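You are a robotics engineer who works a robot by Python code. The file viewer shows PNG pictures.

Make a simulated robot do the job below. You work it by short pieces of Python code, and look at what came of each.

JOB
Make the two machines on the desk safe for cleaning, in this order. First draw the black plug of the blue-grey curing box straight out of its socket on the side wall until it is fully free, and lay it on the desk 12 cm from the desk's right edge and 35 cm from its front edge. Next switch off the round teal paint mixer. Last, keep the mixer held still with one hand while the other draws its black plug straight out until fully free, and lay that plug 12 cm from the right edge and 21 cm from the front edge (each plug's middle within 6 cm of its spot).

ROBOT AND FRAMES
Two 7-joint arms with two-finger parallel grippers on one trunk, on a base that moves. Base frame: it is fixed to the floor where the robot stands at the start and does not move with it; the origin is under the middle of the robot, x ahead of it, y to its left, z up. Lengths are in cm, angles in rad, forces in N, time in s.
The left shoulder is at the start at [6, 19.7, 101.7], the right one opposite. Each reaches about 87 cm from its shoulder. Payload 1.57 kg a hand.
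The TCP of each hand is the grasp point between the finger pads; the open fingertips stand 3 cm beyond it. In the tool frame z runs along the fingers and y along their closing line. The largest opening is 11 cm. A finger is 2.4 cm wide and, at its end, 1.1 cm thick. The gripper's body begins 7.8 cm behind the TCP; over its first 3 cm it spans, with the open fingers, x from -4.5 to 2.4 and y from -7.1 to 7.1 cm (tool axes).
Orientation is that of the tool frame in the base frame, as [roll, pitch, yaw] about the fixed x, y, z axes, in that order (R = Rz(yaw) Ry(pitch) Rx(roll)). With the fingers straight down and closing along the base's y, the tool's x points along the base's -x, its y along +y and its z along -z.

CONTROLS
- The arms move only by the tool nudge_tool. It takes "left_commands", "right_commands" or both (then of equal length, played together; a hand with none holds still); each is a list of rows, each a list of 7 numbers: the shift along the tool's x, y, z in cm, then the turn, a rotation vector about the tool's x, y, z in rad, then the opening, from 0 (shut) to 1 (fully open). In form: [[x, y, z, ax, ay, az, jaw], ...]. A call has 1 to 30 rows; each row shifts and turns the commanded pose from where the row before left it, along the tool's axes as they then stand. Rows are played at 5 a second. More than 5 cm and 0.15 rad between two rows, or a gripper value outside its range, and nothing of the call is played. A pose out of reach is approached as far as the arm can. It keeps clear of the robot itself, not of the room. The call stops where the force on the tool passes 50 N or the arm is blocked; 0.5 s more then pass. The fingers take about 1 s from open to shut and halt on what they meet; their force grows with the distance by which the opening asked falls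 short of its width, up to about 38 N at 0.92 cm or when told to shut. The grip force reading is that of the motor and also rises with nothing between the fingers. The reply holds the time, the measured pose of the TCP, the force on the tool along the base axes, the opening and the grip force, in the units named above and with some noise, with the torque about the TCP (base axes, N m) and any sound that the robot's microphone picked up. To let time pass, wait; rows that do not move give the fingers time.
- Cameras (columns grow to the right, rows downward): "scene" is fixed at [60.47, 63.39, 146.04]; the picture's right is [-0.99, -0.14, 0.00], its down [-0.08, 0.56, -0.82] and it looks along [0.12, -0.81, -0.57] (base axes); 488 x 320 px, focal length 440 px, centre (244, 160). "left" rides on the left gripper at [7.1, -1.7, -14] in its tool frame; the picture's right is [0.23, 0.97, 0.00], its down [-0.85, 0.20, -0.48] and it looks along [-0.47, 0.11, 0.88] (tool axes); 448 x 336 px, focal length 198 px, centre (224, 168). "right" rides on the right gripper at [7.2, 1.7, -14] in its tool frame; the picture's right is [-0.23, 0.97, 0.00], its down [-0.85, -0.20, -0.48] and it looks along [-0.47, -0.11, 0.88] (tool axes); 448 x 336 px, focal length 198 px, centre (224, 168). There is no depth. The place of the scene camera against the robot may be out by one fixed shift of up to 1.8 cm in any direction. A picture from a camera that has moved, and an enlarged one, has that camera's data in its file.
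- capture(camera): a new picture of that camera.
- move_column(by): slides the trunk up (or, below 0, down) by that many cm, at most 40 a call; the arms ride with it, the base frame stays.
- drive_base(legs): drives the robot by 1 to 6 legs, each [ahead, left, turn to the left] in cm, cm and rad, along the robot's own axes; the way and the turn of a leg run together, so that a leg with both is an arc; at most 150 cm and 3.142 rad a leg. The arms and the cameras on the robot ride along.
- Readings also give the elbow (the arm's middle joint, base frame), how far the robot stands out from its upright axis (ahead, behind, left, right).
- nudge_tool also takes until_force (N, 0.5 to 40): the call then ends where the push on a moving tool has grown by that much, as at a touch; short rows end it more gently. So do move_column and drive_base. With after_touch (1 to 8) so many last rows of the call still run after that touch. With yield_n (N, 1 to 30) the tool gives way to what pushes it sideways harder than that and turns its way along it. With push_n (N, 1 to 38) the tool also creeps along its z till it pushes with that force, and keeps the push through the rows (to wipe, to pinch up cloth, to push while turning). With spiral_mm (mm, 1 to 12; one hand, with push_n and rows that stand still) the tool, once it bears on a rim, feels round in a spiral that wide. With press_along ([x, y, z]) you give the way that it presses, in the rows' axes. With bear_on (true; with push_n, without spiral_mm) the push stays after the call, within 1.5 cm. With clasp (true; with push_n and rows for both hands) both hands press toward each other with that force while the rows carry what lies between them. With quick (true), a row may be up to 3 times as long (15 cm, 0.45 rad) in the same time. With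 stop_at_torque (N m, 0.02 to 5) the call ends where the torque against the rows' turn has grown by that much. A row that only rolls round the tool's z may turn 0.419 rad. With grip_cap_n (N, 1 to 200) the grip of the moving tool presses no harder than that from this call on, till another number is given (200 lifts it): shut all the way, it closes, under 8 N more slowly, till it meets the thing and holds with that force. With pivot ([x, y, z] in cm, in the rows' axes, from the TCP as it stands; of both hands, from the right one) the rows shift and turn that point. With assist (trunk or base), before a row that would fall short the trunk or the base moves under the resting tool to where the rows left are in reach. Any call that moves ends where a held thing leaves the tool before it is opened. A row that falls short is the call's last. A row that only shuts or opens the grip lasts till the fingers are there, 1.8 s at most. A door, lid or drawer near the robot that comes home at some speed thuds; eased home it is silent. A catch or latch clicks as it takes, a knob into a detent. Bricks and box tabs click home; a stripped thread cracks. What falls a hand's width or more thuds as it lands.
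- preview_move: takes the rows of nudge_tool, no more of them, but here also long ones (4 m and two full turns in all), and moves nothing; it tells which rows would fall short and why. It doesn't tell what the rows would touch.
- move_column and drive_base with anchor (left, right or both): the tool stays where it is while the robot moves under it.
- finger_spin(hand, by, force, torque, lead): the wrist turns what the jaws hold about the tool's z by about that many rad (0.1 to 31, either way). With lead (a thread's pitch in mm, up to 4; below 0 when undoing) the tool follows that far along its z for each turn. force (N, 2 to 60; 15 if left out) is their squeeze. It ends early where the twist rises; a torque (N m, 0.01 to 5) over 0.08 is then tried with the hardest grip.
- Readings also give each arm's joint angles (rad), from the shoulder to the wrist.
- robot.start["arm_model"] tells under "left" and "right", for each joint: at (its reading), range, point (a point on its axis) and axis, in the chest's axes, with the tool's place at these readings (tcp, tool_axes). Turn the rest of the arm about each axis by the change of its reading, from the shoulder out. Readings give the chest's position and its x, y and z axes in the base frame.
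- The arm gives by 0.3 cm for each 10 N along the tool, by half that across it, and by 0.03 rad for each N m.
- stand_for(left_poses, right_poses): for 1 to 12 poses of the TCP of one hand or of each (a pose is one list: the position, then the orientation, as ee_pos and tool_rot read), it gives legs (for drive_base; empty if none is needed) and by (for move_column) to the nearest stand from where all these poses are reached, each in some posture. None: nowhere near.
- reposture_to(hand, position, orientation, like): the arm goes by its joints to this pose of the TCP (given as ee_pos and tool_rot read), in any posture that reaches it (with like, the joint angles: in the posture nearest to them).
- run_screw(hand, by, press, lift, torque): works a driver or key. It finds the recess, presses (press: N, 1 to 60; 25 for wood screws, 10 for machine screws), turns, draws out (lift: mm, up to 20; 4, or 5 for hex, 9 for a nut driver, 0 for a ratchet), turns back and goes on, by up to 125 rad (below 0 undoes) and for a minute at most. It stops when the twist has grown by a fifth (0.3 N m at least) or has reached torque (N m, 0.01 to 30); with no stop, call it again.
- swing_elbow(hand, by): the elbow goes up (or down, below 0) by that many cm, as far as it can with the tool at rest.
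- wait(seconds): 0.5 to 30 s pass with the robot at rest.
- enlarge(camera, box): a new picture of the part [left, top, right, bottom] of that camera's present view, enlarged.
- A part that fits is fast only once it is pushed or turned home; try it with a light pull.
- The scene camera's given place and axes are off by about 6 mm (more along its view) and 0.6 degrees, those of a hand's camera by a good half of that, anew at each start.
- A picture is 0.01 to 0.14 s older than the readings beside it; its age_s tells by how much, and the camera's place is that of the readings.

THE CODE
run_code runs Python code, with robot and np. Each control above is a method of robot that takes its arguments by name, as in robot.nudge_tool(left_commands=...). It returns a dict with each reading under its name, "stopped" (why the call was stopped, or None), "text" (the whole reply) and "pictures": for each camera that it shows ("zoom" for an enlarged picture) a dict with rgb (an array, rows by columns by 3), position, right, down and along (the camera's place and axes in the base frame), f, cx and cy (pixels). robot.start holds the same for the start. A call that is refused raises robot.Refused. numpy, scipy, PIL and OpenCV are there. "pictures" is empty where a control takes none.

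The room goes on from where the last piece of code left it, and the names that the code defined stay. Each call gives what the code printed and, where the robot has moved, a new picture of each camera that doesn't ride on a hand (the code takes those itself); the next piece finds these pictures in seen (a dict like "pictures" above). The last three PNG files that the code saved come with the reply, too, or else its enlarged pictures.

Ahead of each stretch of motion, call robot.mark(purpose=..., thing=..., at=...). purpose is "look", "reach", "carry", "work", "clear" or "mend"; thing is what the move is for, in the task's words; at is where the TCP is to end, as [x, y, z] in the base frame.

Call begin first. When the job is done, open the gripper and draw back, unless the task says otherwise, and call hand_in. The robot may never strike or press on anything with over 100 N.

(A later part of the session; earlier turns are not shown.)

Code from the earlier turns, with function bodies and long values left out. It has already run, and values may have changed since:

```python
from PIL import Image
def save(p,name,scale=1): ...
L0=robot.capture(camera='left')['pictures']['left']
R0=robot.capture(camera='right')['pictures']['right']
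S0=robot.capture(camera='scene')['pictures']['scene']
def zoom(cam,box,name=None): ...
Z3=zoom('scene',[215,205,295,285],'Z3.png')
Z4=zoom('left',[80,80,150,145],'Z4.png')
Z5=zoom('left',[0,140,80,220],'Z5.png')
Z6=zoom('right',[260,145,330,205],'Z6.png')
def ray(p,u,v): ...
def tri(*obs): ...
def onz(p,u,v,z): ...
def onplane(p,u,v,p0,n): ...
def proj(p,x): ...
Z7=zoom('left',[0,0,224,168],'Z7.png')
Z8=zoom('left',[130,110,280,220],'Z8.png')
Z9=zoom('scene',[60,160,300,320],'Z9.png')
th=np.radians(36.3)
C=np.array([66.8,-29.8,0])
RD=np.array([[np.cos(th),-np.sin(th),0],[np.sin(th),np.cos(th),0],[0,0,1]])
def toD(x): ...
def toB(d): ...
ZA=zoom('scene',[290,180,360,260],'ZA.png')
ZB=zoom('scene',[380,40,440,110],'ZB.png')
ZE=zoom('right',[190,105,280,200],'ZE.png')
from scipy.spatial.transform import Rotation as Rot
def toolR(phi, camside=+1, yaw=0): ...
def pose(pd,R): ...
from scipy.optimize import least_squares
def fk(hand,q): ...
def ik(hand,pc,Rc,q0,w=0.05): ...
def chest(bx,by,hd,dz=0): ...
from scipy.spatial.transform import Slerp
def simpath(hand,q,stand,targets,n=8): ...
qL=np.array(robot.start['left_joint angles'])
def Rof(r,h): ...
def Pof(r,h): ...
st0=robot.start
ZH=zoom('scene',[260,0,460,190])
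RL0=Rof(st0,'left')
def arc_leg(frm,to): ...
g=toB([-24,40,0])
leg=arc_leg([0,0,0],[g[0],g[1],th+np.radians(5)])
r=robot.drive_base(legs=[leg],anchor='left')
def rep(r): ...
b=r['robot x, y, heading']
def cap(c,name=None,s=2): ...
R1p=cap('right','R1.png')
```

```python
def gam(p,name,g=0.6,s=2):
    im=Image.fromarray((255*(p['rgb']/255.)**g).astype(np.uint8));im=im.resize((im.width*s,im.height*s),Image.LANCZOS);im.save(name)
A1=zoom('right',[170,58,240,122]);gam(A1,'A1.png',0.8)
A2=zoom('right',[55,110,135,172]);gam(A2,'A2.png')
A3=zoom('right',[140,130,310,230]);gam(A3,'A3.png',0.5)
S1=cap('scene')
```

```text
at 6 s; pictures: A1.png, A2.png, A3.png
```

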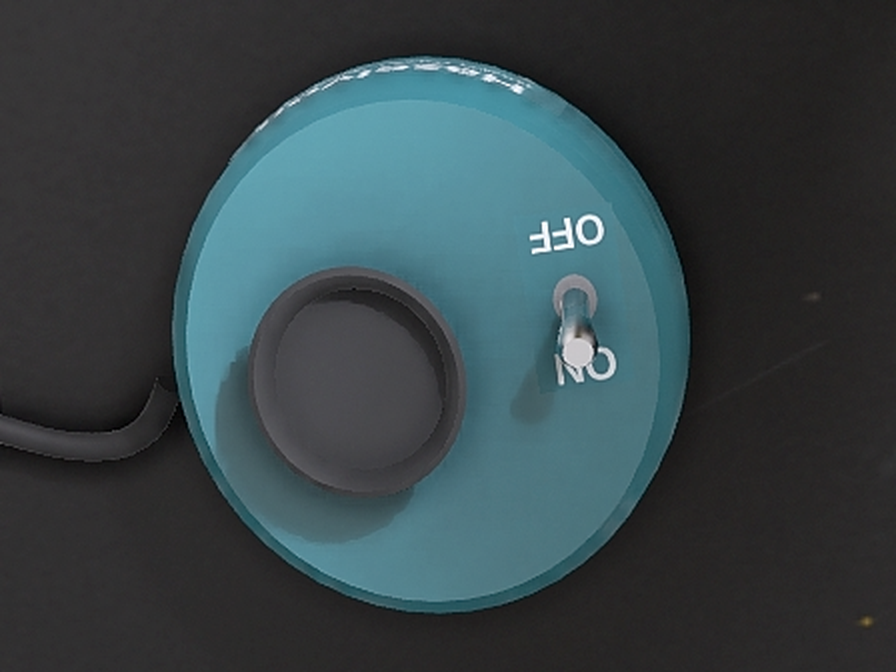

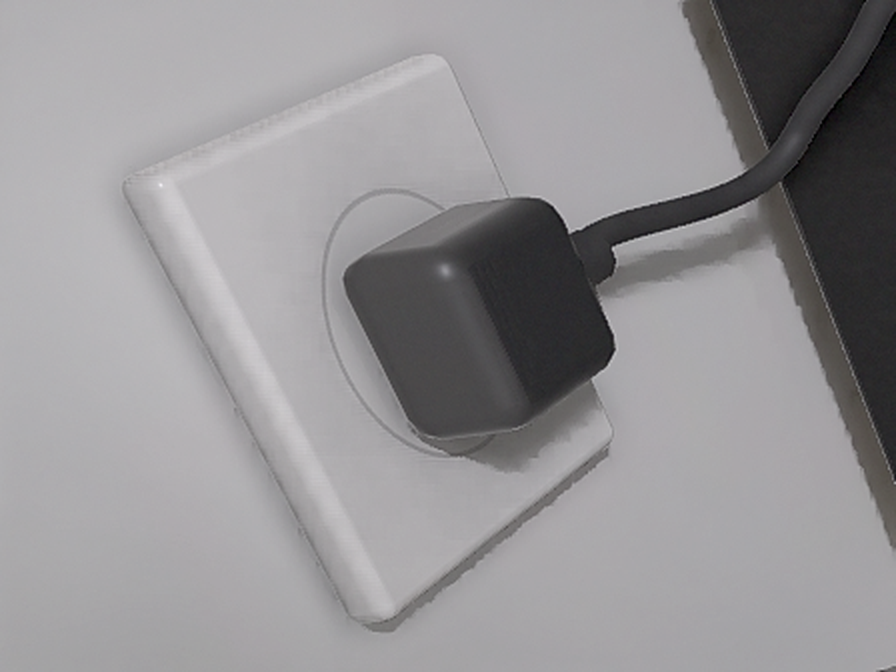

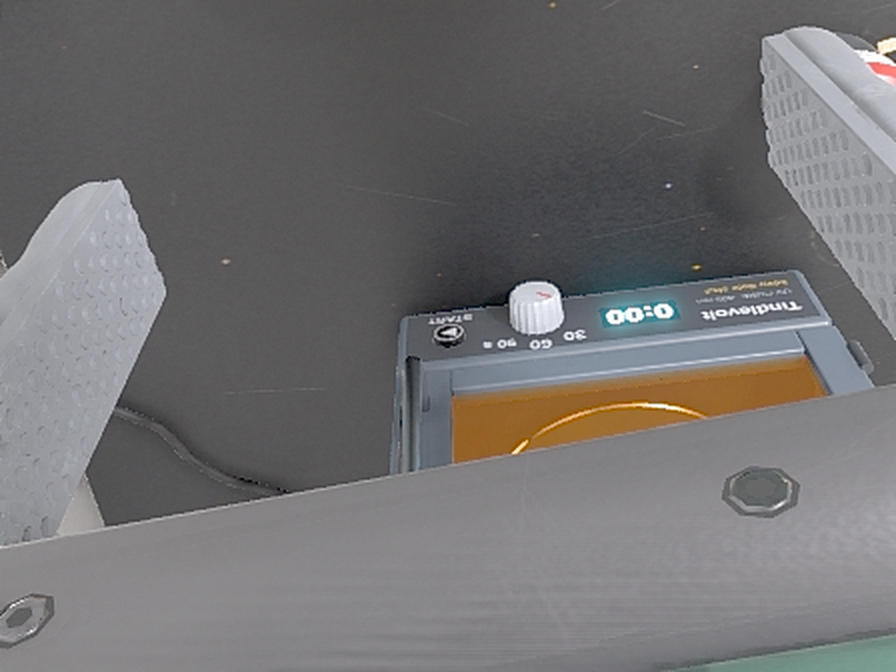

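```python
B1=zoom('scene',[70,160,130,214]);gam(B1,'B1.png')
B2=zoom('scene',[155,135,215,189]);gam(B2,'B2.png')
B3=zoom('scene',[215,85,310,160]);gam(B3,'B3.png')
```

```text
at 6 s; pictures: B1.png, B2.png, B3.png
```

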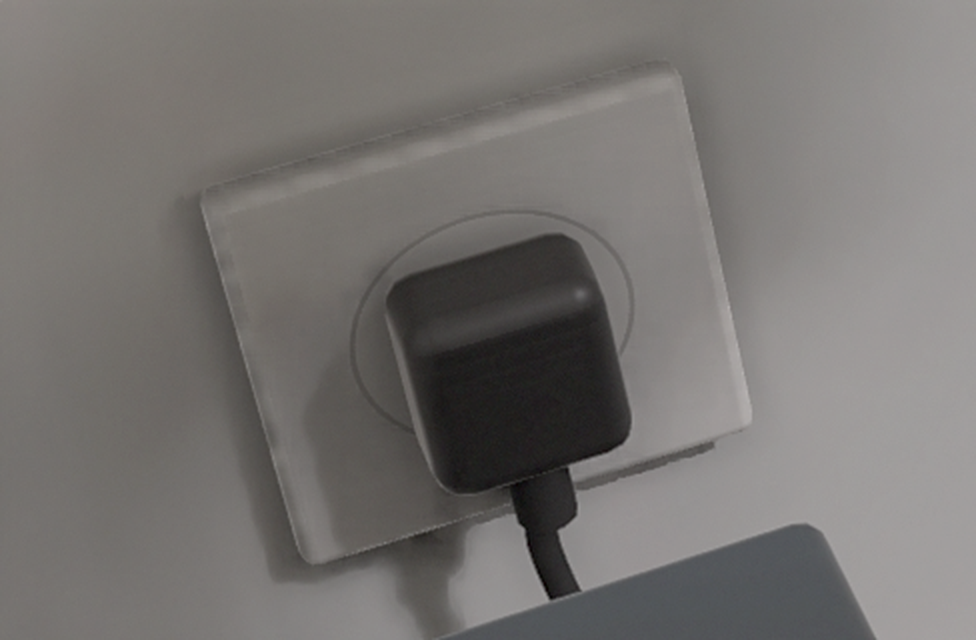

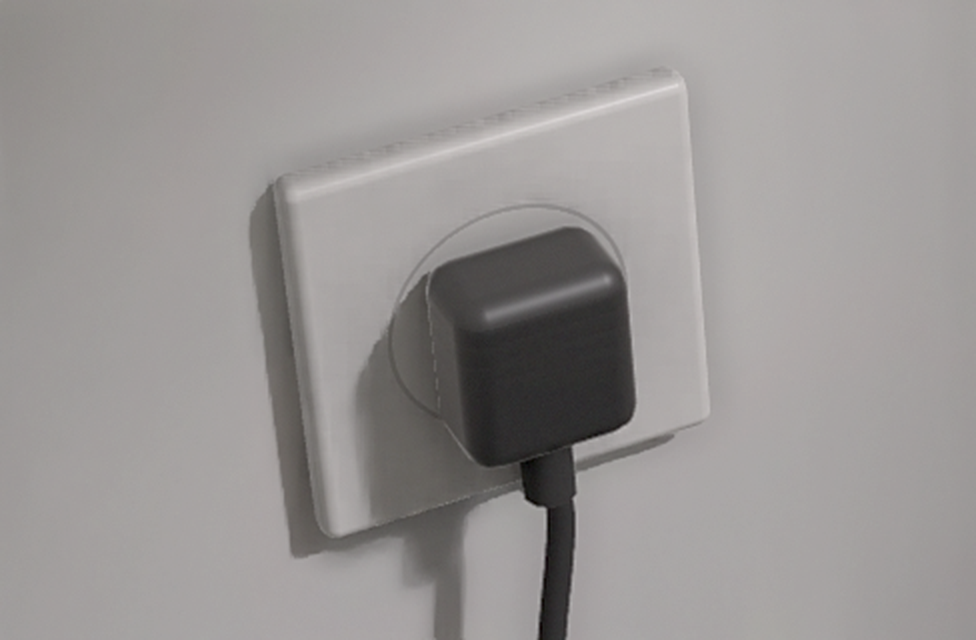

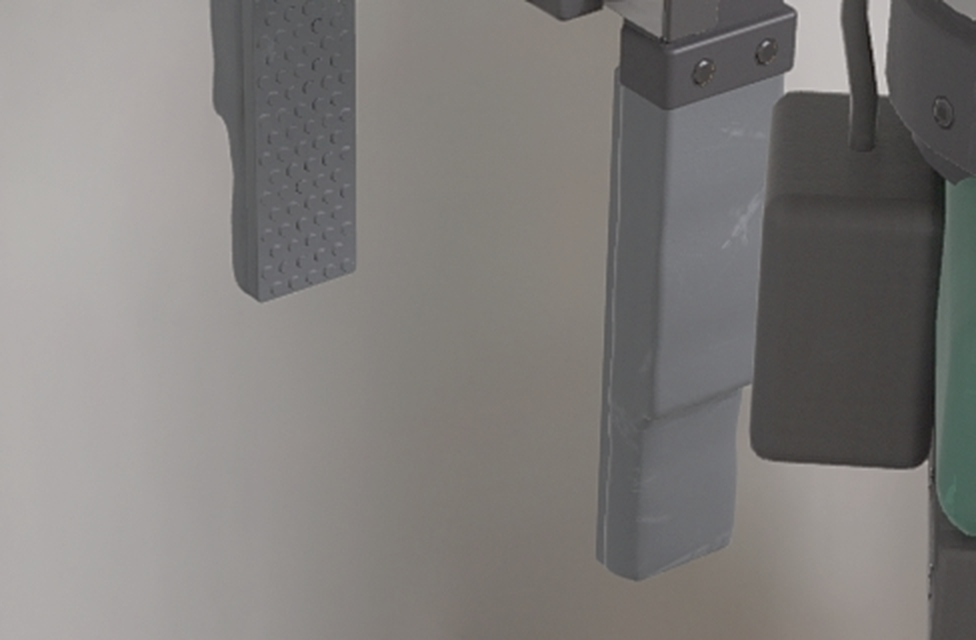

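```python
r1=r
def corr(p,c):
    # c: 3 shift (camera axes) + 3 rotation (camera axes)
    M=np.column_stack([p['right'],p['down'],p['along']]);M2=M@Rot.from_rotvec(c[3:]).as_matrix()
    q=dict(p);q['position']=np.array(p['position'])+M@c[:3];q['right'],q['down'],q['along']=M2.T;return q
def tp(r,h,x): return Pof(r,h)+Rof(r,h)@np.array(x)
ties={'corner':[('s',S0,268.7,178.6,1),('l',Z7,9.5,167.5,1.5),('r',ZE,117,299,2),('r',R1p,85,18.3,.7)],
 'tip':[('s',Z3,274,149,2),('l',Z4,242,173,2),('r',A1,289.5,176,2)],
 'base':[('s',Z3,284,173,2),('l',Z4,252.5,148.5,2),('r',A1,287.5,149,2)],
 'cup':[('s',Z3,229,100,2),('l',Z4,166,211,2),('r',Z6,249,243,5),('r',A1,178.7,190.5,2)],
 'BL':[('s',B2,165.5,270.5,3),('r',A2,307.5,220,3),('l',Z5,243,193,3)],
 'BR':[('s',B2,356,208,3),('r',A2,220.5,26,3),('l',Z5,135,86,2)],
 'TL':[('s',B2,145,100,3),('r',A2,196.5,308.5,3),('l',Z5,133,272,3)],
 'TR':[('s',B2,344,42,3),('r',A2,82.5,90.5,3)],
 'stick':[('l',L0,261,93.5,.7),('r',R0,433.5,102.5,1),('r',R1p,351,111.3,.7)],
 'boxL':[('l',Z8,297,155,2),('r',A3,401,134,2)],
 'start':[('l',Z8,116,231,2),('r',A3,224,166.5,2)]}
known=[('s',B3,130,150.5,tp(r1,'right',[-1.2,-5.5,3]),4),('s',B3,178,135.5,tp(r1,'right',[1.2,-5.5,3]),4),
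 ('s',ZB,158,160,tp(st0,'right',[-1.2,-5.5,3]),4),('s',ZB,214,163,tp(st0,'right',[1.2,-5.5,3]),4),
 ('s',ZA,235,296,tp(st0,'left',[0,6.6,3]),8)]
names=list(ties)
def resid(x):
    cc=dict(s=x[0:6],l=x[6:12],r=x[12:18]);o=[]
    o+=list(x[0:3]/1.0)+list(x[3:6]/.01)+list(x[6:9]/.25)+list(x[9:12]/.005)+list(x[12:15]/.25)+list(x[15:18]/.005)
    for i,nm in enumerate(names):
        X=x[18+3*i:21+3*i]
        for c,p,u,v,s in ties[nm]: o+=list((proj(corr(p,cc[c]),X)-[u,v])/s)
    for c,p,u,v,X,s in known: o+=list((proj(corr(p,cc[c]),X)-[u,v])/s)
    return np.array(o)
def solve():
    global CC,PT,names
    names=list(ties)
    x0=np.r_[np.zeros(18),np.concatenate([tri(*[(p,u,v) for c,p,u,v,s in ties[n]])[0] for n in names])]
    s=least_squares(resid,x0,loss='soft_l1');x=s.x
    CC=dict(s=x[0:6],l=x[6:12],r=x[12:18]);PT={n:x[18+3*i:21+3*i] for i,n in enumerate(names)}
    for k in CC: print(k,CC[k][:3],np.degrees(CC[k][3:]))
    print('rms',np.sqrt(np.mean(s.fun[18:]**2)),np.abs(s.fun).max(),s.fun[-10:])
    for n in names: print(n,toD(PT[n]))
solve()
cs_=lambda p:corr(p,CC['s']);cl_=lambda p:corr(p,CC['l']);cr_=lambda p:corr(p,CC['r'])
Yp=np.mean([toD(PT[k])[1] for k in ('BL','BR','TL','TR')]);nY=RD[:,1];nX=RD[:,0]
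print('plate1',[toD(onplane(cs_(B1),u/2,v/2,toB([0,Yp,0]),nY)) for u,v in [(212,216),(682,84),(754,425),(307,567)]])
print('box R bottom',toD(onz(cr_(A3),199,158.5,75.3)),'cable',[toD(onz(cr_(A3),u/2,v/2,75.3)) for u,v in [(115,410),(200,465),(285,492)]])
for z in (97,99,101): print(z,[toD(onz(cs_(Z9),u,v,z)) for u,v in [(139,89),(235,282),(0,132)]])
print('desk edge',toD(onz(cr_(A2),711/2,0,75)),toD(onz(cr_(A2),448,485/2,75)),toD(onz(cr_(A3),104/2,524/2,75)))
print('mixer top',[toD(onz(cr_(A1),u/2,v/2,79.8)) for u,v in [(187,340),(660,350),(412,99),(430,601)]])
print('mixer out',[toD(onz(cr_(A1),u/2,v/2,77)) for u,v in [(173,335),(690,340),(425,55),(435,613)]])
```

```text
s [0.44 0.01 0.22] [-0.36 -0.02  0.41]
l [ 0.06 -0.04  0.03] [-0.01 -0.01 -0.08]
r [-0.25 -0.08  0.25] [ 0.08  0.07 -0.05]
rms 0.30010152913175053 1.0079756660968755 [-0.52  0.12 -0.04 -0.32  0.08  0.71  0.    0.66 -0.06 -0.27]
corner [-0.09 -0.61 74.46]
tip [16.79 24.77 81.46]
base [16.06 24.71 79.33]
cup [16.83 20.22 80.98]
BL [26.16 -1.86 82.59]
BR [17.8  -1.93 82.63]
TL [26.1  -1.79 90.79]
TR [17.9  -1.71 90.93]
stick [26.76 56.88 74.75]
boxL [40.66 42.6  75.38]
start [40.21 23.28 78.25]
plate1 [array([46.2 , -1.82, 90.64]), array([37.89, -1.82, 90.61]), array([37.9 , -1.82, 82.61]), array([46.26, -1.82, 82.53])]
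box R bottom [40.66 20.42 75.3 ] cable [array([44.71,  3.03, 75.3 ]), array([49.34,  6.97, 75.3 ]), array([52.09, 11.63, 75.3 ])]
97 [array([40.43, 19.22, 97.  ]), array([40.32, 41.62, 97.  ]), array([51.73, 19.06, 97.  ])]
99 [array([40.81, 21.66, 99.  ]), array([40.69, 43.14, 99.  ]), array([51.64, 21.51, 99.  ])]
101 [array([ 41.18,  24.11, 101.  ]), array([ 41.07,  44.67, 101.  ]), array([ 51.55,  23.95, 101.  ])]
desk edge [18.62 -0.4  75.  ] [30.96 -0.37 75.  ] [53.34 -0.26 75.  ]
mixer top [array([15.71, 16.76, 79.8 ]), array([17.2 , 26.35, 79.8 ]), array([11.99, 22.16, 79.8 ]), array([21.61, 20.73, 79.8 ])]
mixer out [array([15.84, 15.87, 77.  ]), array([17.44, 27.  , 77.  ]), array([11.27, 22.29, 77.  ]), array([22.53, 20.42, 77.  ])]
at 6 s; pictures: none, as the robot has not moved
```

```python
print('plug top',[toD(onz(cr_(A2),u/2,v/2,88.4)) for u,v in [(341,268),(462,262),(530,425),(418,440)]])
# camera pose corrected for the hand cameras is in camera axes, so it rides along
def rows_from(P,Rs,J):
    rows=[]
    for i in range(1,len(P)):
        d=Rs[i-1].T@(P[i]-P[i-1]);w=Rot.from_matrix(Rs[i-1].T@Rs[i]).as_rotvec()
        rows.append([float(a) for a in d]+[float(a) for a in w]+[float(np.clip(J[i],0,1))])
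    return rows
from math import comb
def ease(n,a=0.3):
    t=(np.arange(n)+.5)/n;v=np.minimum(1,np.minimum(t,1-t)/a+.08);s=np.r_[0,np.cumsum(v)];return s/s[-1]
def path(p0,R0_,ctrl,R1_,j0,j1,n,rw=(0,1),jw=(0,1)):
    # Bezier from p0 (base frame) by control points (desk frame)
    Cp=np.array([p0]+[toB(c) for c in ctrl]);k=len(Cp)-1;sl=Slerp([0,1],Rot.from_matrix([R0_,R1_]))
    P=[];Rs=[];J=[]
    for s in ease(n):
        P.append(sum(comb(k,i)*s**i*(1-s)**(k-i)*Cp[i] for i in range(k+1)))
        Rs.append(sl(np.clip((s-rw[0])/(rw[1]-rw[0]),0,1)).as_matrix());J.append(j0+(j1-j0)*np.clip((s-jw[0])/(jw[1]-jw[0]),0,1))
    return P,Rs,J
def boxpts(x,y,z,st=1.0):
    g=[np.linspace(a,b,max(2,int(abs(b-a)/st)+1)) for a,b in (x,y,z)];return np.array(np.meshgrid(*g)).reshape(3,-1).T
def hand_pts(h,j):
    o=5.5*j;cy=1.7 if h=='right' else -1.7
    a=np.linspace(0,2*np.pi,16,endpoint=False)
    ring=np.array([[rr*np.cos(t),rr*np.sin(t),z] for z,rr in [(-13,3.5),(-16,3.9),(-19,3.7),(-22,4.2),(-24.3,4.8),(-27,4.2)] for t in a])
    return dict(fing=np.r_[boxpts((-1.2,1.2),(o,o+1.1),(0,3)),boxpts((-1.2,1.2),(-o-1.1,-o),(0,3)),boxpts((-1.4,1.4),(o,o+2),(-7.8,0)),boxpts((-1.4,1.4),(-o-2,-o),(-7.8,0))],
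      body=np.r_[boxpts((-4.5,2.4),(-7.1,7.1),(-12.5,-7.8),1.5),ring],cam=boxpts((4,9.5),(cy-1.8,cy+1.8),(-17.3,-13.4),1.5))
OBS=dict(wall=((-100,100),(-20,-2.8),(0,250)),plate1=((37.8,46.3),(-3,-1.8),(82.4,90.9)),plate2=((17.7,26.3),(-3,-1.8),(82.4,90.9)),
  box=((40.4,65),(20.4,42.8),(74,98.2)),handle=((37,41),(21,24),(80,97)),desk=((0,70),(-.5,150),(71,74.5)),pot=((28,33.6),(41,46.4),(74,80.4)))
def clear(h,P,Rs,J):
    out={}
    for p,R,j in zip(P,Rs,J):
        for part,pts in hand_pts(h,j).items():
            W=(pts@R.T+p-C)@RD
            for k,b in OBS.items():
                b=np.array(b);d=np.linalg.norm(np.maximum(0,np.maximum(b[:,0]-W,W-b[:,1])),axis=1).min()
                if d<out.get(k,(99,))[0]: out[k]=(round(float(d),1),part)
    return out
Rg=toolR(np.radians(33),-1);zg=RD.T@Rg[:,2]
tip1=np.array([42.05,-1.8+0.3+1.0,85.5]);G1=tip1-3*zg;pre1=G1-6.5*zg+np.array([0,0.8,0]);print(G1,pre1)
pa=path(Pof(r,'right'),Rof(r,'right'),[[34,15,106],pre1],Rg,1,0.6,18,rw=(0,.95))
print(clear('right',*pa));rows=rows_from(*pa)
print(np.abs(np.linalg.norm(np.array(rows)[:,:3],axis=1)).max(),np.linalg.norm(np.array(rows)[:,3:6],axis=1).max())
print(clear('right',[toB(G1),toB(G1+[0,4,0])],[Rg,Rg],[.6,.3]))
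print(robot.preview_move(right_commands=rows)['text'])
```

```text
plug top [array([20.32, -1.51, 88.4 ]), array([20.5 ,  0.68, 88.4 ]), array([23.66,  0.56, 88.4 ]), array([23.67, -1.64, 88.4 ])]
[42.05  1.13 88.02] [42.05  5.47 93.47]
{'wall': (5.6, 'fing'), 'plate1': (4.7, 'fing'), 'plate2': (11.9, 'fing'), 'box': (5.3, 'body'), 'handle': (6.1, 'body'), 'desk': (15.8, 'fing'), 'pot': (28.8, 'fing')}
2.792450056251442 0.12264336967127676
{'wall': (1.3, 'fing'), 'plate1': (0.3, 'fing'), 'plate2': (10.6, 'fing'), 'box': (3.5, 'body'), 'handle': (4.6, 'body'), 'desk': (10.3, 'fing'), 'pot': (29.8, 'body')}
every row is in reach
at 6 s; pictures: scene
```

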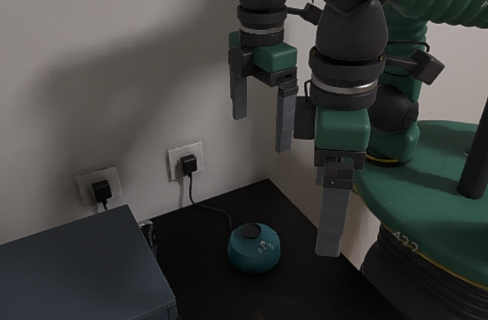

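```python
def fl(x): return [float(a) for a in x]
robot.mark(purpose='reach',thing='black plug of the curing box',at=fl(toB(G1)))
r=robot.nudge_tool(right_commands=rows);rep(r)
R2p=cap('right');gam(R2p,'R2.png',0.7)
c=proj(R2p,toB([42.05,-1,86.6]));print(c)
A4=zoom('right',[int(c[0]-70),int(c[1]-50),int(c[0]+70),int(c[1]+55)]);gam(A4,'A4.png',0.7)
B4=zoom('scene',[50,130,170,225]);gam(B4,'B4.png')
```

```text
stopped None t 11.5
left D [ 22.86  48.76 113.53] z [-0.    0.01 -1.  ] y [0.59 0.81 0.  ] F [-0.22 -0.46 -0.6 ] M [ 0.    0.02 -0.04] open 11.01 0.1 elbow [ -5.92  57.87 129.29] q [-0.21  0.36  0.22  1.06 -0.08  1.73 -0.31]
right D [42.05  5.61 93.66] z [-0.   -0.54 -0.84] y [-1.  0.  0.] F [ 0.21 -1.4   1.1 ] M [ 0.   -0.01  0.01] open 6.49 0.1 elbow [ 10.62  19.74 117.3 ] q [ 0.15  0.94  0.04  0.85 -0.62  1.38 -1.47]
[220.67 114.9 ]
at 12 s; pictures: scene, R2.png, A4.png, B4.png
```

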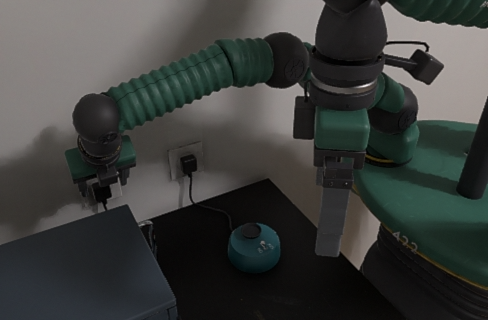

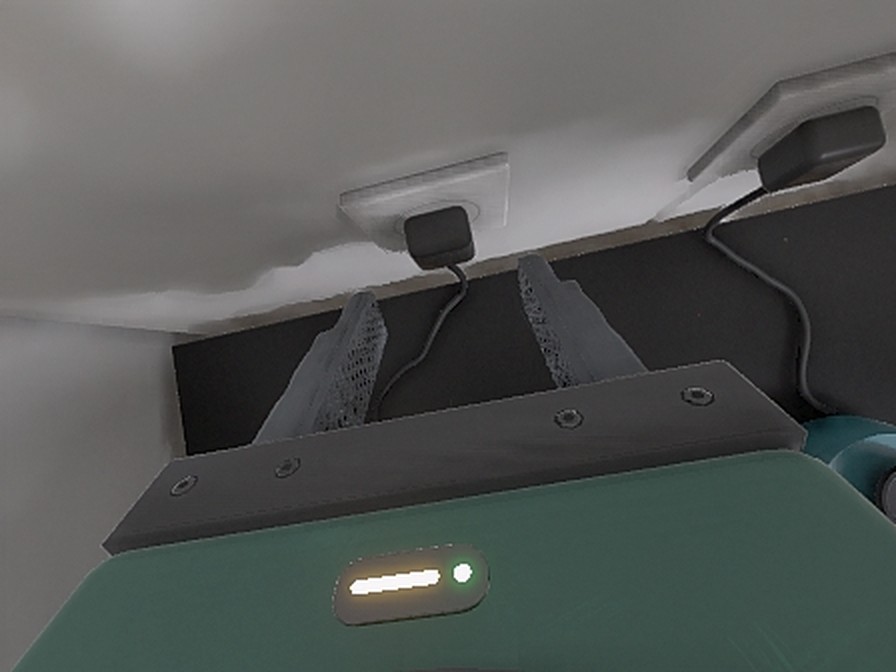

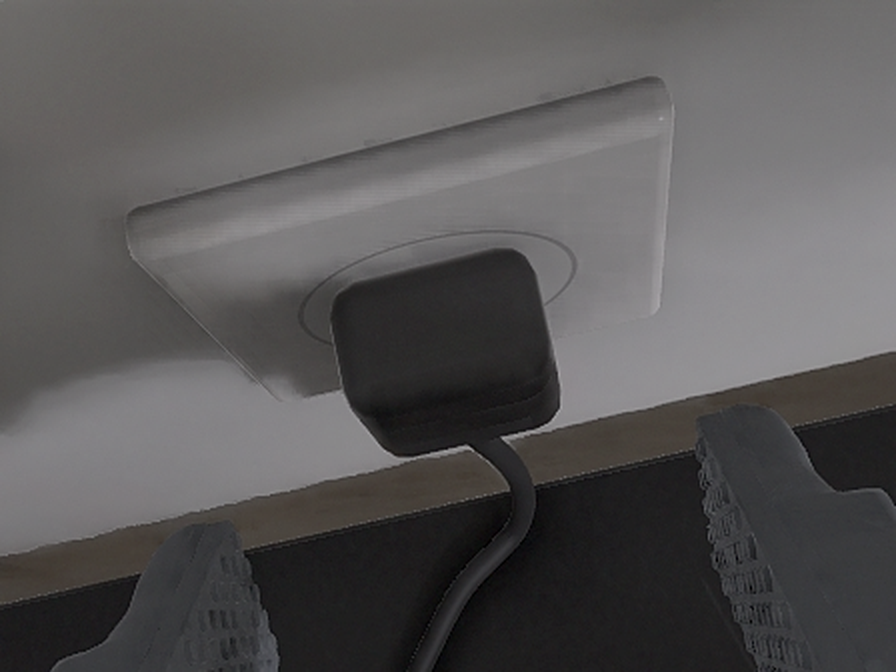

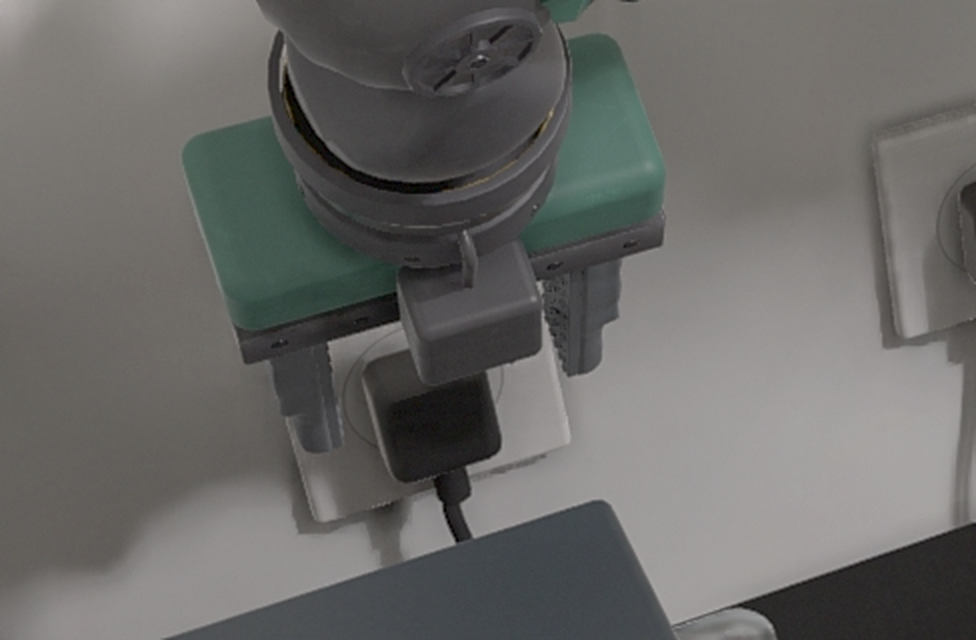

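```python
r2=r
ties.update({'BL1':[('s',B1,153.5,283.5,3),('r',A4,140,202,2)],'BR1':[('s',B1,377,212.5,3),('r',A4,329.5,157,2)],
 'TL1':[('s',B1,103,108,4),('r',A4,66,131,3)],'TR1':[('s',B1,342,42,4),('r',A4,337,64,3)],
 'ring1':[('s',B1,246,163,3),('r',A4,219,145,3)]})
for y in (3.245,-3.245): print(proj(A4,tp(r2,'right',[1.15,y,3]))*2,proj(cr_(A4),tp(r2,'right',[1.15,y,3]))*2)
known+= [('r',A4,348.5,209,tp(r2,'right',[1.15,3.245,3]),3),('r',A4,116,260,tp(r2,'right',[1.15,-3.245,3]),3)]
solve()
from PIL import ImageDraw
def overlay(p,cp,polys,name,g=0.6):
    im=Image.fromarray((255*(p['rgb']/255.)**g).astype(np.uint8));im=im.resize((im.width*2,im.height*2),Image.LANCZOS);d=ImageDraw.Draw(im)
    for pl in polys: d.line([tuple(proj(cp,toB(x))*2) for x in pl],fill=(255,0,0),width=1)
    im.save(name)
def boxl(x,y,z):
    L=[]
    for a in x:
        for b in y: L.append([(a,b,z[0]),(a,b,z[1])])
        for c in z: L.append([(a,y[0],c),(a,y[1],c)])
    for b in y:
        for c in z: L.append([(x[0],b,c),(x[1],b,c)])
    return L
print('plug top',[toD(onz(cr_(A4),u/2,v/2,88.1)) for u,v in [(328,288),(525,240),(555,365),(345,412)]])
```

```text
[683.72 426.27] [703.87 431.09]
[233.69 527.28] [246.64 532.88]
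s [ 0.49 -0.11  0.02] [-0.47 -0.09  0.37]
l [ 0.15 -0.02  0.05] [-0.03  0.06 -0.14]
r [-0.12  0.09  0.32] [ 0.17  0.13 -0.12]
rms 0.2946758116546435 1.2702828132708122 [ 0.21  0.67  0.11  0.62 -0.26 -0.33 -0.55  0.26  0.52  0.26]
corner [ 0.1  -0.48 74.5 ]
tip [16.93 24.91 81.53]
base [16.19 24.85 79.39]
cup [16.97 20.36 81.04]
BL [26.33 -1.67 82.64]
BR [17.98 -1.75 82.68]
TL [26.27 -1.58 90.85]
TR [18.09 -1.5  91.01]
stick [26.82 56.97 74.87]
boxL [40.71 42.75 75.49]
start [40.29 23.47 78.35]
BL1 [46.42 -1.55 82.64]
BR1 [38.13 -1.56 82.72]
TL1 [46.44 -1.5  90.81]
TR1 [38.09 -1.52 90.74]
ring1 [42.26 -1.58 86.7 ]
plug top [array([44.  , -1.51, 88.1 ]), array([40.55, -1.52, 88.1 ]), array([40.48,  0.7 , 88.1 ]), array([44.11,  0.67, 88.1 ])]
at 12 s; pictures: none, as the robot has not moved
```

```python
tip1=np.array([42.27,-0.25,85.6]);G1=tip1-3*zg
robot.mark(purpose='reach',thing='black plug of the curing box',at=fl(toB(G1)))
pa=path(Pof(r,'right'),Rof(r,'right'),[G1],Rg,0.59,0.48,10)
r=robot.nudge_tool(right_commands=rows_from(*pa),until_force=6);rep(r)
if not r['stopped'] and np.linalg.norm(toD(Pof(r,'right'))-G1)<0.35:
    r=robot.nudge_tool(right_commands=[[0,0,0,0,0,0,0]]);rep(r)
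c=proj(cap('right'),toB([42.27,-.5,86.6]))
A5=zoom('right',[int(c[0]-70),int(c[1]-50),int(c[0]+70),int(c[1]+55)]);gam(A5,'A5.png',0.7)
B5=zoom('scene',[50,130,170,225]);gam(B5,'B5.png')
```

```text
stopped None t 14.9
left D [ 22.87  48.75 113.53] z [-0.    0.01 -1.  ] y [0.59 0.81 0.  ] F [ 0.5 -0.5 -0.7] M [-0.02  0.03  0.02] open 11.01 0.1 elbow [ -5.92  57.87 129.29] q [-0.21  0.36  0.22  1.06 -0.08  1.73 -0.31]
right D [42.25  1.18 88.  ] z [ 0.   -0.54 -0.84] y [-1.  0. -0.] F [ 0.4 -0.3 -0.7] M [-0.01  0.02  0.01] open 5.32 0.1 elbow [ 11.67  17.89 115.24] q [ 0.21  1.01  0.02  0.89 -0.63  1.24 -1.46]
stopped None t 15.4
left D [ 22.85  48.9  113.51] z [-0.    0.01 -1.  ] y [0.59 0.81 0.  ] F [-0.02 -0.36 -0.1 ] M [ 0.01 -0.04  0.05] open 11.01 0.0 elbow [ -5.92  57.87 129.29] q [-0.21  0.36  0.22  1.06 -0.08  1.73 -0.31]
right D [42.22  1.18 87.99] z [-0.   -0.54 -0.84] y [-1.  0.  0.] F [-0.77 -0.55 -0.4 ] M [ 0.   -0.08  0.04] open 3.55 38.1 elbow [ 11.67  17.89 115.24] q [ 0.21  1.01  0.02  0.89 -0.63  1.24 -1.47]
at 15 s; pictures: scene, A5.png, B5.png
```

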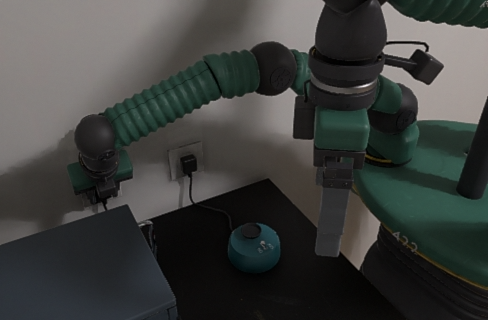

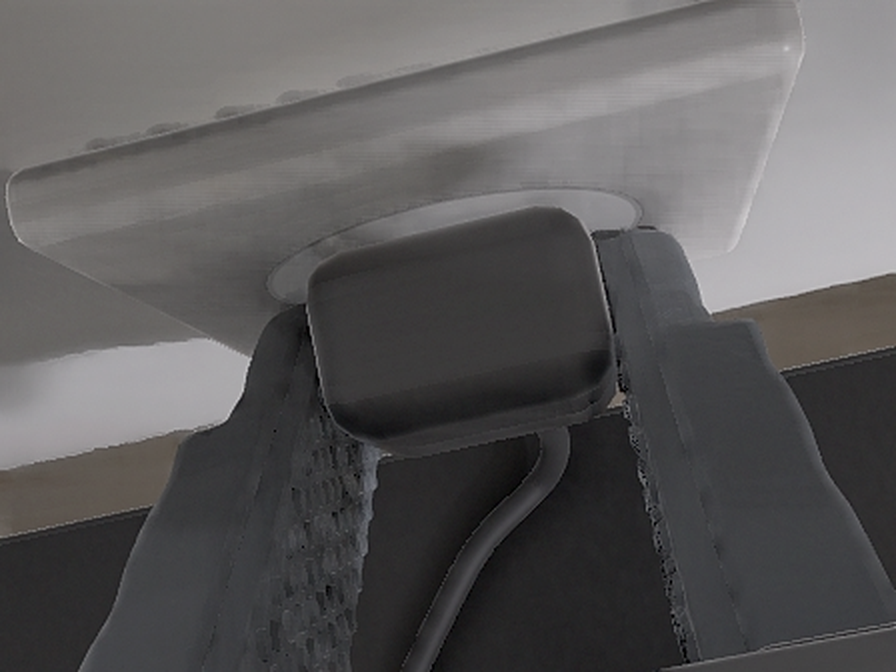

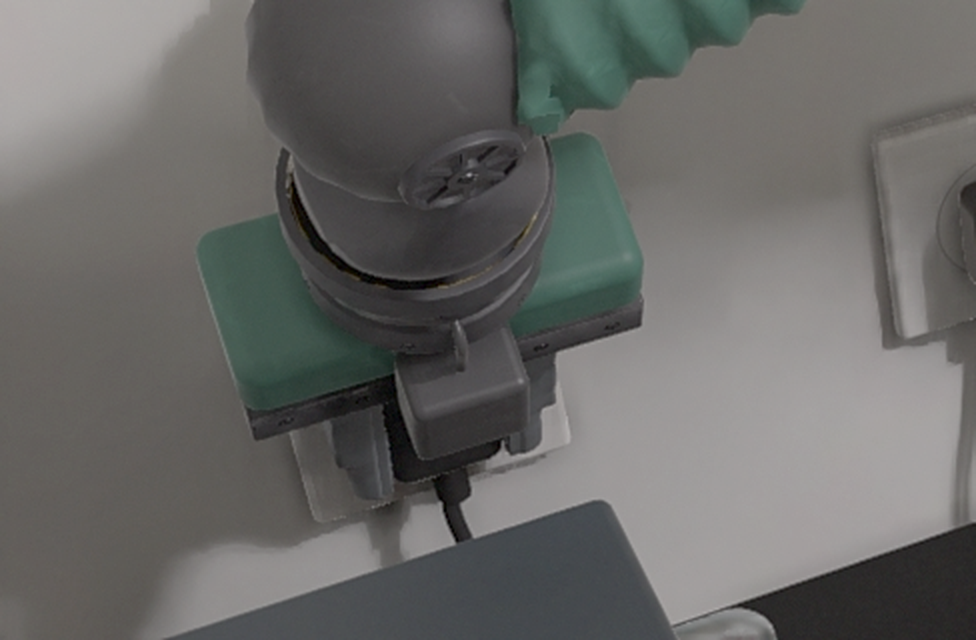

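```python
r_g1=r
p=toD(Pof(r,'right'));Rn=Rof(r,'right')
robot.mark(purpose='work',thing='black plug of the curing box',at=fl(toB(p+[0,4,0])))
steps=[.15,.25,.3,.3,.35,.4,.45,.5,.5,.45,.35]
d=Rn.T@RD[:,1]
r=robot.nudge_tool(right_commands=[fl(d*s)+[0,0,0,0] for s in steps]);rep(r);print(r['text'][-300:])
R3p=cap('right');gam(R3p,'R3.png',0.7)
A6=zoom('right',[150,80,310,200]);gam(A6,'A6.png',0.7)
```

```text
stopped None t 18.1
left D [ 22.85  48.89 113.51] z [-0.    0.01 -1.  ] y [0.59 0.81 0.  ] F [ 0.34  0.12 -1.  ] M [0.02 0.01 0.  ] open 11.01 0.0 elbow [ -5.92  57.87 129.29] q [-0.21  0.36  0.22  1.06 -0.08  1.73 -0.31]
right D [42.2   5.36 87.92] z [-0.   -0.54 -0.84] y [-1.  0.  0.] F [-0.76 -0.19 -0.4 ] M [-0.04  0.    0.01] open 3.5 37.9 elbow [ 11.72  19.73 115.51] q [ 0.14  1.    0.02  0.92 -0.63  1.27 -1.4 ]
ut the tool's z of: [4.887, -1.745]
trunk travel left (down, up): [-51.2, 47.8]
robot x, y, heading: [23.67, -11.91, 0.726]
stands out: [69.3, 32.2, 30.9, 43.6]
chest position: [24.01, -11.79, 101.66]
chest axes: [[0.7466, 0.6652, -0.0027], [-0.6652, 0.7467, 0.001], [0.0027, 0.0011, 1.0]]
heard: pop
at 18 s; pictures: scene, R3.png, A6.png
```

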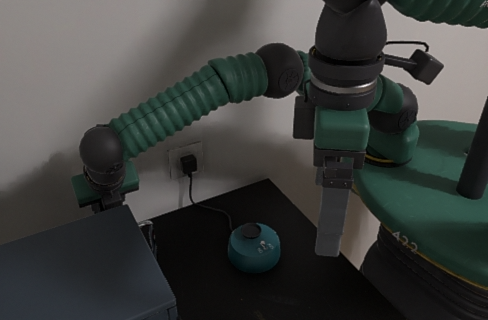

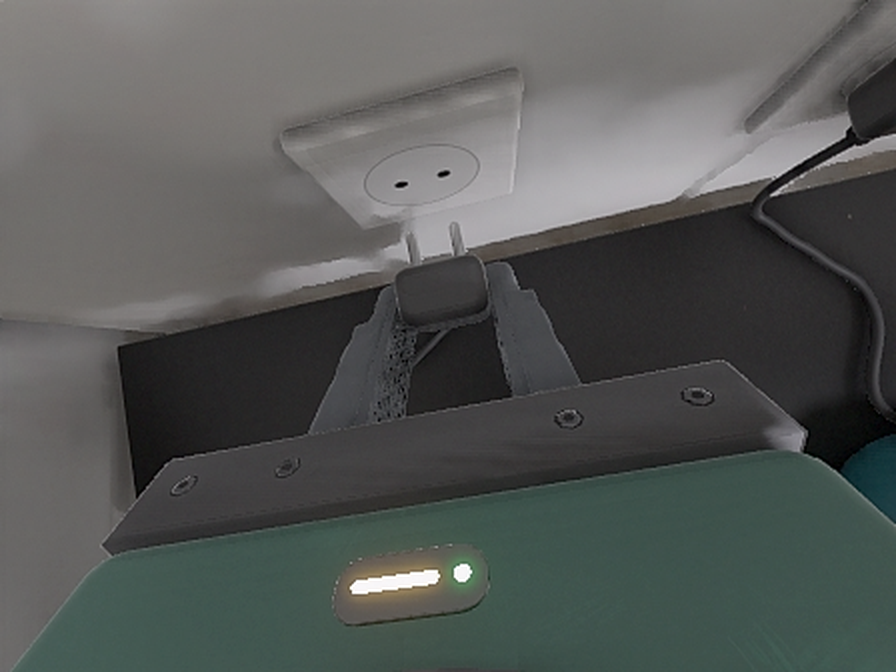

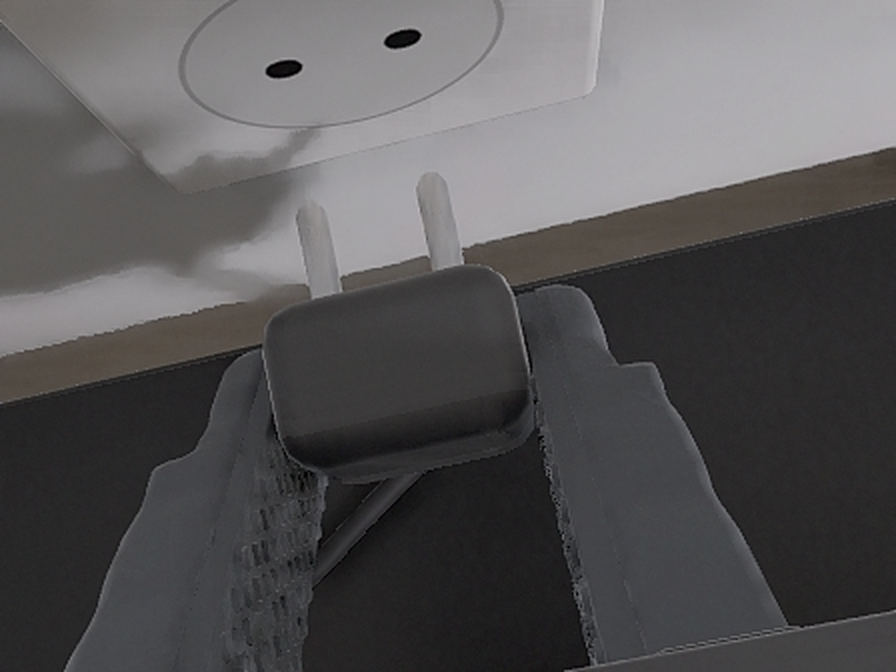

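```python
Rl=toolR(np.radians(-2),-1)
pc=np.array([0.62,0,1.95])
T1=np.array([35.1,11.55,79.0])-RD.T@Rl@pc
pa=path(Pof(r,'right'),Rof(r,'right'),[[36,10.5,87.5],T1],Rl,0,0,11,rw=(0,.85))
cl=clear('right',*pa);print(T1,cl)
rows=rows_from(*pa)
assert min(cl[k][0] for k in ('wall','box','handle'))>2.5
robot.mark(purpose='carry',thing='black plug of the curing box',at=fl(toB(T1-[0,0,2])))
r=robot.nudge_tool(right_commands=rows);rep(r)
if not r['stopped']:
    d=Rof(r,'right').T@np.array([0,0,-1.])
    r=robot.nudge_tool(right_commands=[fl(d*.25)+[0,0,0,0]]*12,until_force=2.5);rep(r)
R4p=cap('right');gam(R4p,'R4.png',0.6)
A7=zoom('right',[150,80,310,200]);gam(A7,'A7.png',0.6)
B6=zoom('scene',[110,180,210,265]);gam(B6,'B6.png',0.5)
```

```text
[35.1  12.1  80.97] {'wall': (4.5, 'cam'), 'plate1': (4.5, 'fing'), 'plate2': (7.3, 'cam'), 'box': (3.2, 'body'), 'handle': (4.3, 'body'), 'desk': (3.4, 'fing'), 'pot': (26.1, 'body')}
stopped None t 20.8
left D [ 22.74  48.87 113.52] z [-0.  0. -1.] y [0.59 0.81 0.  ] F [-0.5 -0.5 -0.8] M [0.   0.04 0.02] open 11.01 0.2 elbow [ -5.92  57.87 129.29] q [-0.21  0.36  0.22  1.06 -0.08  1.73 -0.32]
right D [34.96 12.17 81.43] z [ 0.    0.04 -1.  ] y [-1. -0. -0.] F [-1.28 -1.91  7.8 ] M [-0.01 -0.   -0.03] open 3.5 37.5 elbow [  7.23  12.7  120.25] q [ 0.48  0.82  0.31  1.38 -0.23  0.98 -1.62]
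stopped stopped in row 3 (right hand): the force on the tool changed by as much as was asked; the commanded pose now lies on the row's line, as far along as the tool got t 21.8
left D [ 22.75  48.86 113.52] z [-0.  0. -1.] y [0.59 0.81 0.  ] F [ 0.2  0.1 -0.3] M [-0.   -0.04  0.  ] open 11.01 0.0 elbow [ -5.91  57.46 129.58] q [-0.21  0.36  0.22  1.05 -0.08  1.74 -0.32]
right D [35.06 11.99 81.4 ] z [ 0.    0.04 -1.  ] y [-1. -0. -0.] F [-1.47 -1.15  6.8 ] M [ 0.02  0.03 -0.04] open 3.5 37.8 elbow [  7.23  12.7  120.25] q [ 0.48  0.82  0.31  1.38 -0.23  0.98 -1.62]
at 22 s; pictures: scene, R4.png, A7.png, B6.png
```

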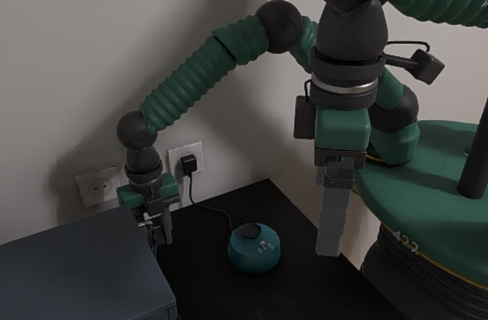

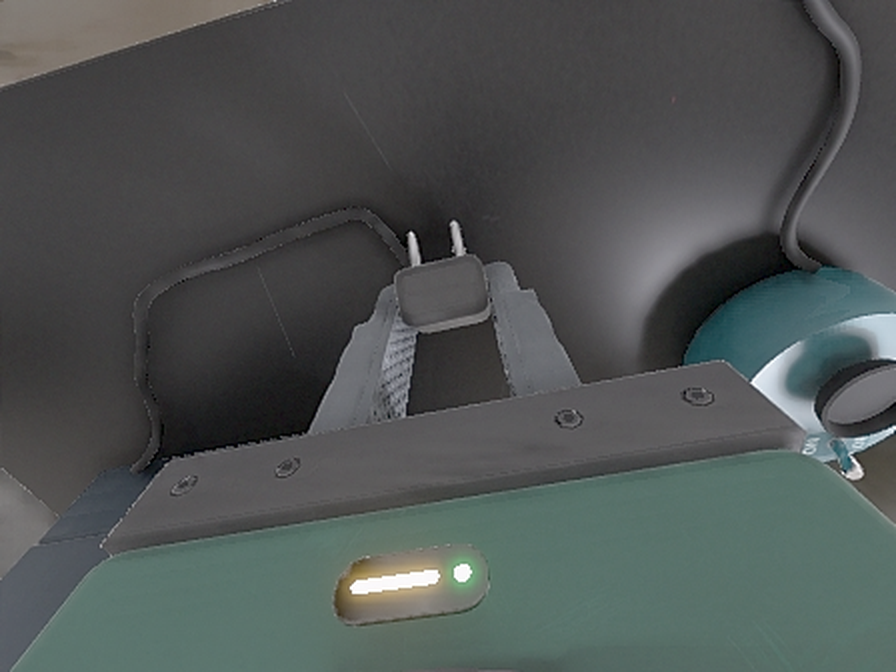

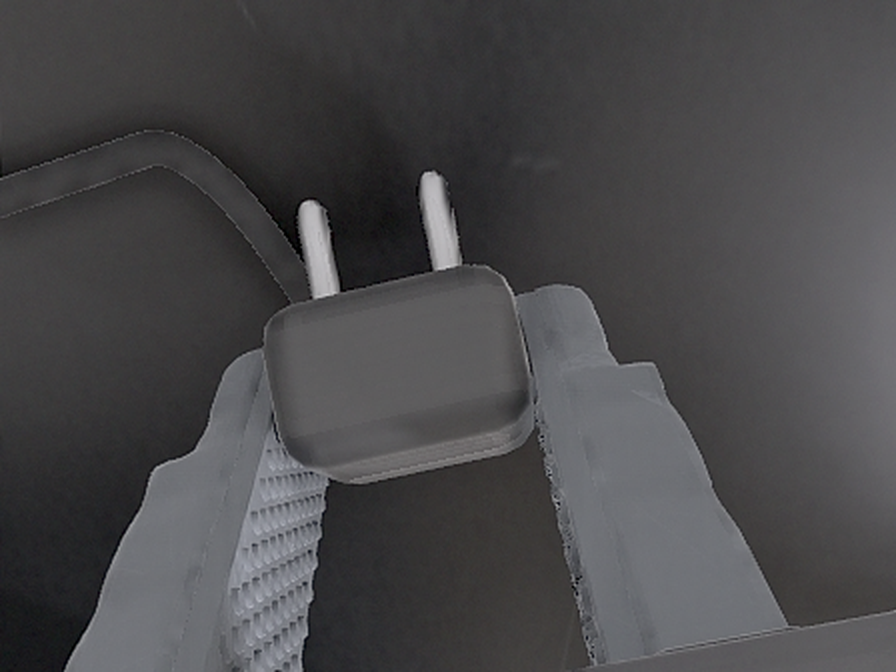

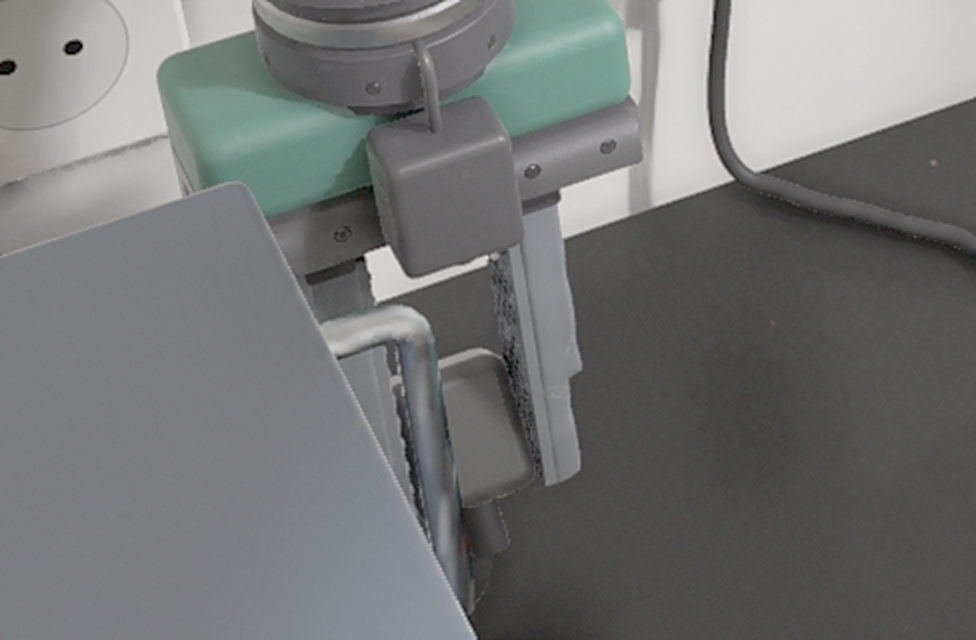

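```python
B7=zoom('scene',[140,220,185,270]);gam(B7,'B7.png',0.4)
print('strain tip',toD(onplane(cs_(B6),490/2,548/2,toB([35.05,0,0]),nX)))
print('cable low',toD(onz(cs_(B6),474/2,605/2,74.95)),toD(onplane(cs_(B6),474/2,605/2,toB([35.05,0,0]),nX)))
print('cable',[toD(onz(cr_(R4p),u/2,v/2,74.95)) for u,v in [(405,258),(362,213),(260,245),(145,297),(140,380),(153,440)]])
print('mixer cable',[toD(onz(cr_(R4p),u/2,v/2,74.95)) for u,v in [(815,2),(850,60),(840,130),(790,235),(810,268)]])
print('prong tips',[toD(onz(cr_(A7),u/2,v/2,77.7)) for u,v in [(310,203),(431,174)]])
```

```text
strain tip [35.05 13.25 76.71]
cable low [35.8  13.43 74.95] [35.05  9.86 71.08]
cable [array([37.17, 10.93, 74.95]), array([38.6 ,  8.24, 74.95]), array([44.21,  8.6 , 74.95]), array([51.67,  9.87, 74.95]), array([55.35, 14.82, 74.95]), array([57.57, 19.55, 74.95])]
mixer cable [array([18.63,  4.49, 74.95]), array([16.75,  6.83, 74.95]), array([16.46,  9.56, 74.95]), array([17.68, 14.18, 74.95]), array([16.26, 16.33, 74.95])]
prong tips [array([36.11,  8.99, 77.7 ]), array([34.18,  8.98, 77.7 ])]
at 22 s; pictures: B7.png
```

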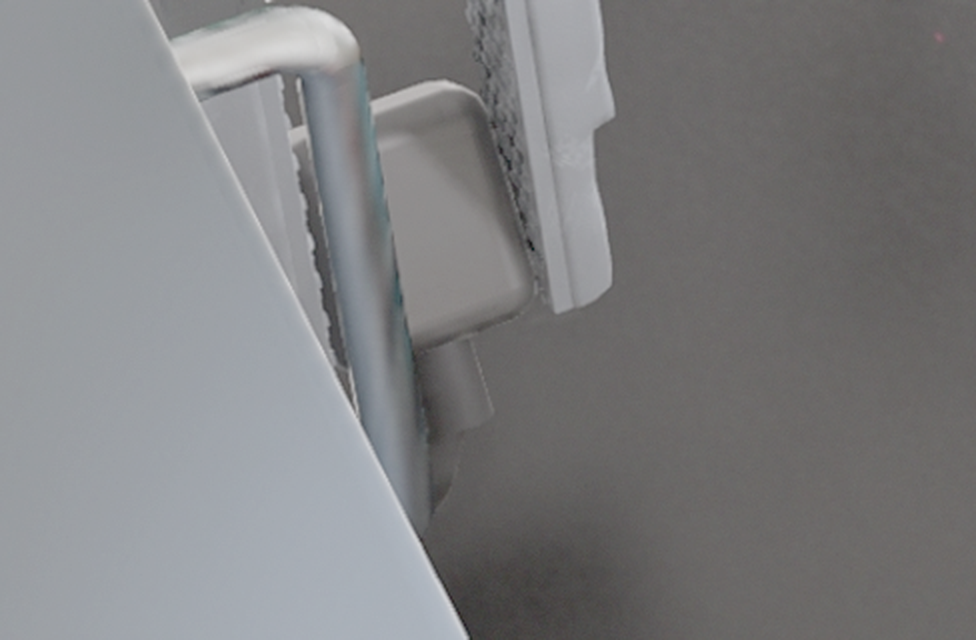

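```python
Rn=Rof(r,'right');p=toD(Pof(r,'right'))
hd=np.array([-.85,-.53,0])
def drow(dD,j,Rn): return fl(Rn.T@RD@np.array(dD,float))+[0,0,0,float(j)]
robot.mark(purpose='carry',thing='black plug of the curing box',at=fl(toB(p+hd*1.8-[0,0,2])))
r=robot.nudge_tool(right_commands=[drow(hd*a-[0,0,b],0,Rn) for a,b in [(.35,.02),(.4,.2),(.35,.3),(.3,.35)]]);rep(r)
if r['right_ft_force'][2]<4:
    r=robot.nudge_tool(right_commands=[drow(hd*a-[0,0,.25],0,Rn) for a in [.15,.1,.08,.05,0,0,0,0,0]],until_force=3);rep(r)
R4p=cap('right');gam(R4p,'R4.png',0.6)
B7=zoom('scene',[140,220,190,275]);gam(B7,'B7.png',0.4)
```

```text
stopped None t 22.9
left D [ 22.74  48.84 113.61] z [-0.  0. -1.] y [0.59 0.81 0.  ] F [ 0.48 -0.36  0.  ] M [-0.01  0.02 -0.01] open 11.01 0.1 elbow [ -6.12  57.76 129.44] q [-0.21  0.36  0.22  1.06 -0.08  1.73 -0.32]
right D [34.13 11.38 80.68] z [ 0.01  0.04 -1.  ] y [-1.    0.   -0.01] F [ 0.63 -1.33  5.6 ] M [ 0.06 -0.18 -0.05] open 3.5 38.1 elbow [  6.95  12.2  120.65] q [ 0.51  0.81  0.31  1.45 -0.22  0.93 -1.63]
at 23 s; pictures: scene, R4.png, B7.png
```

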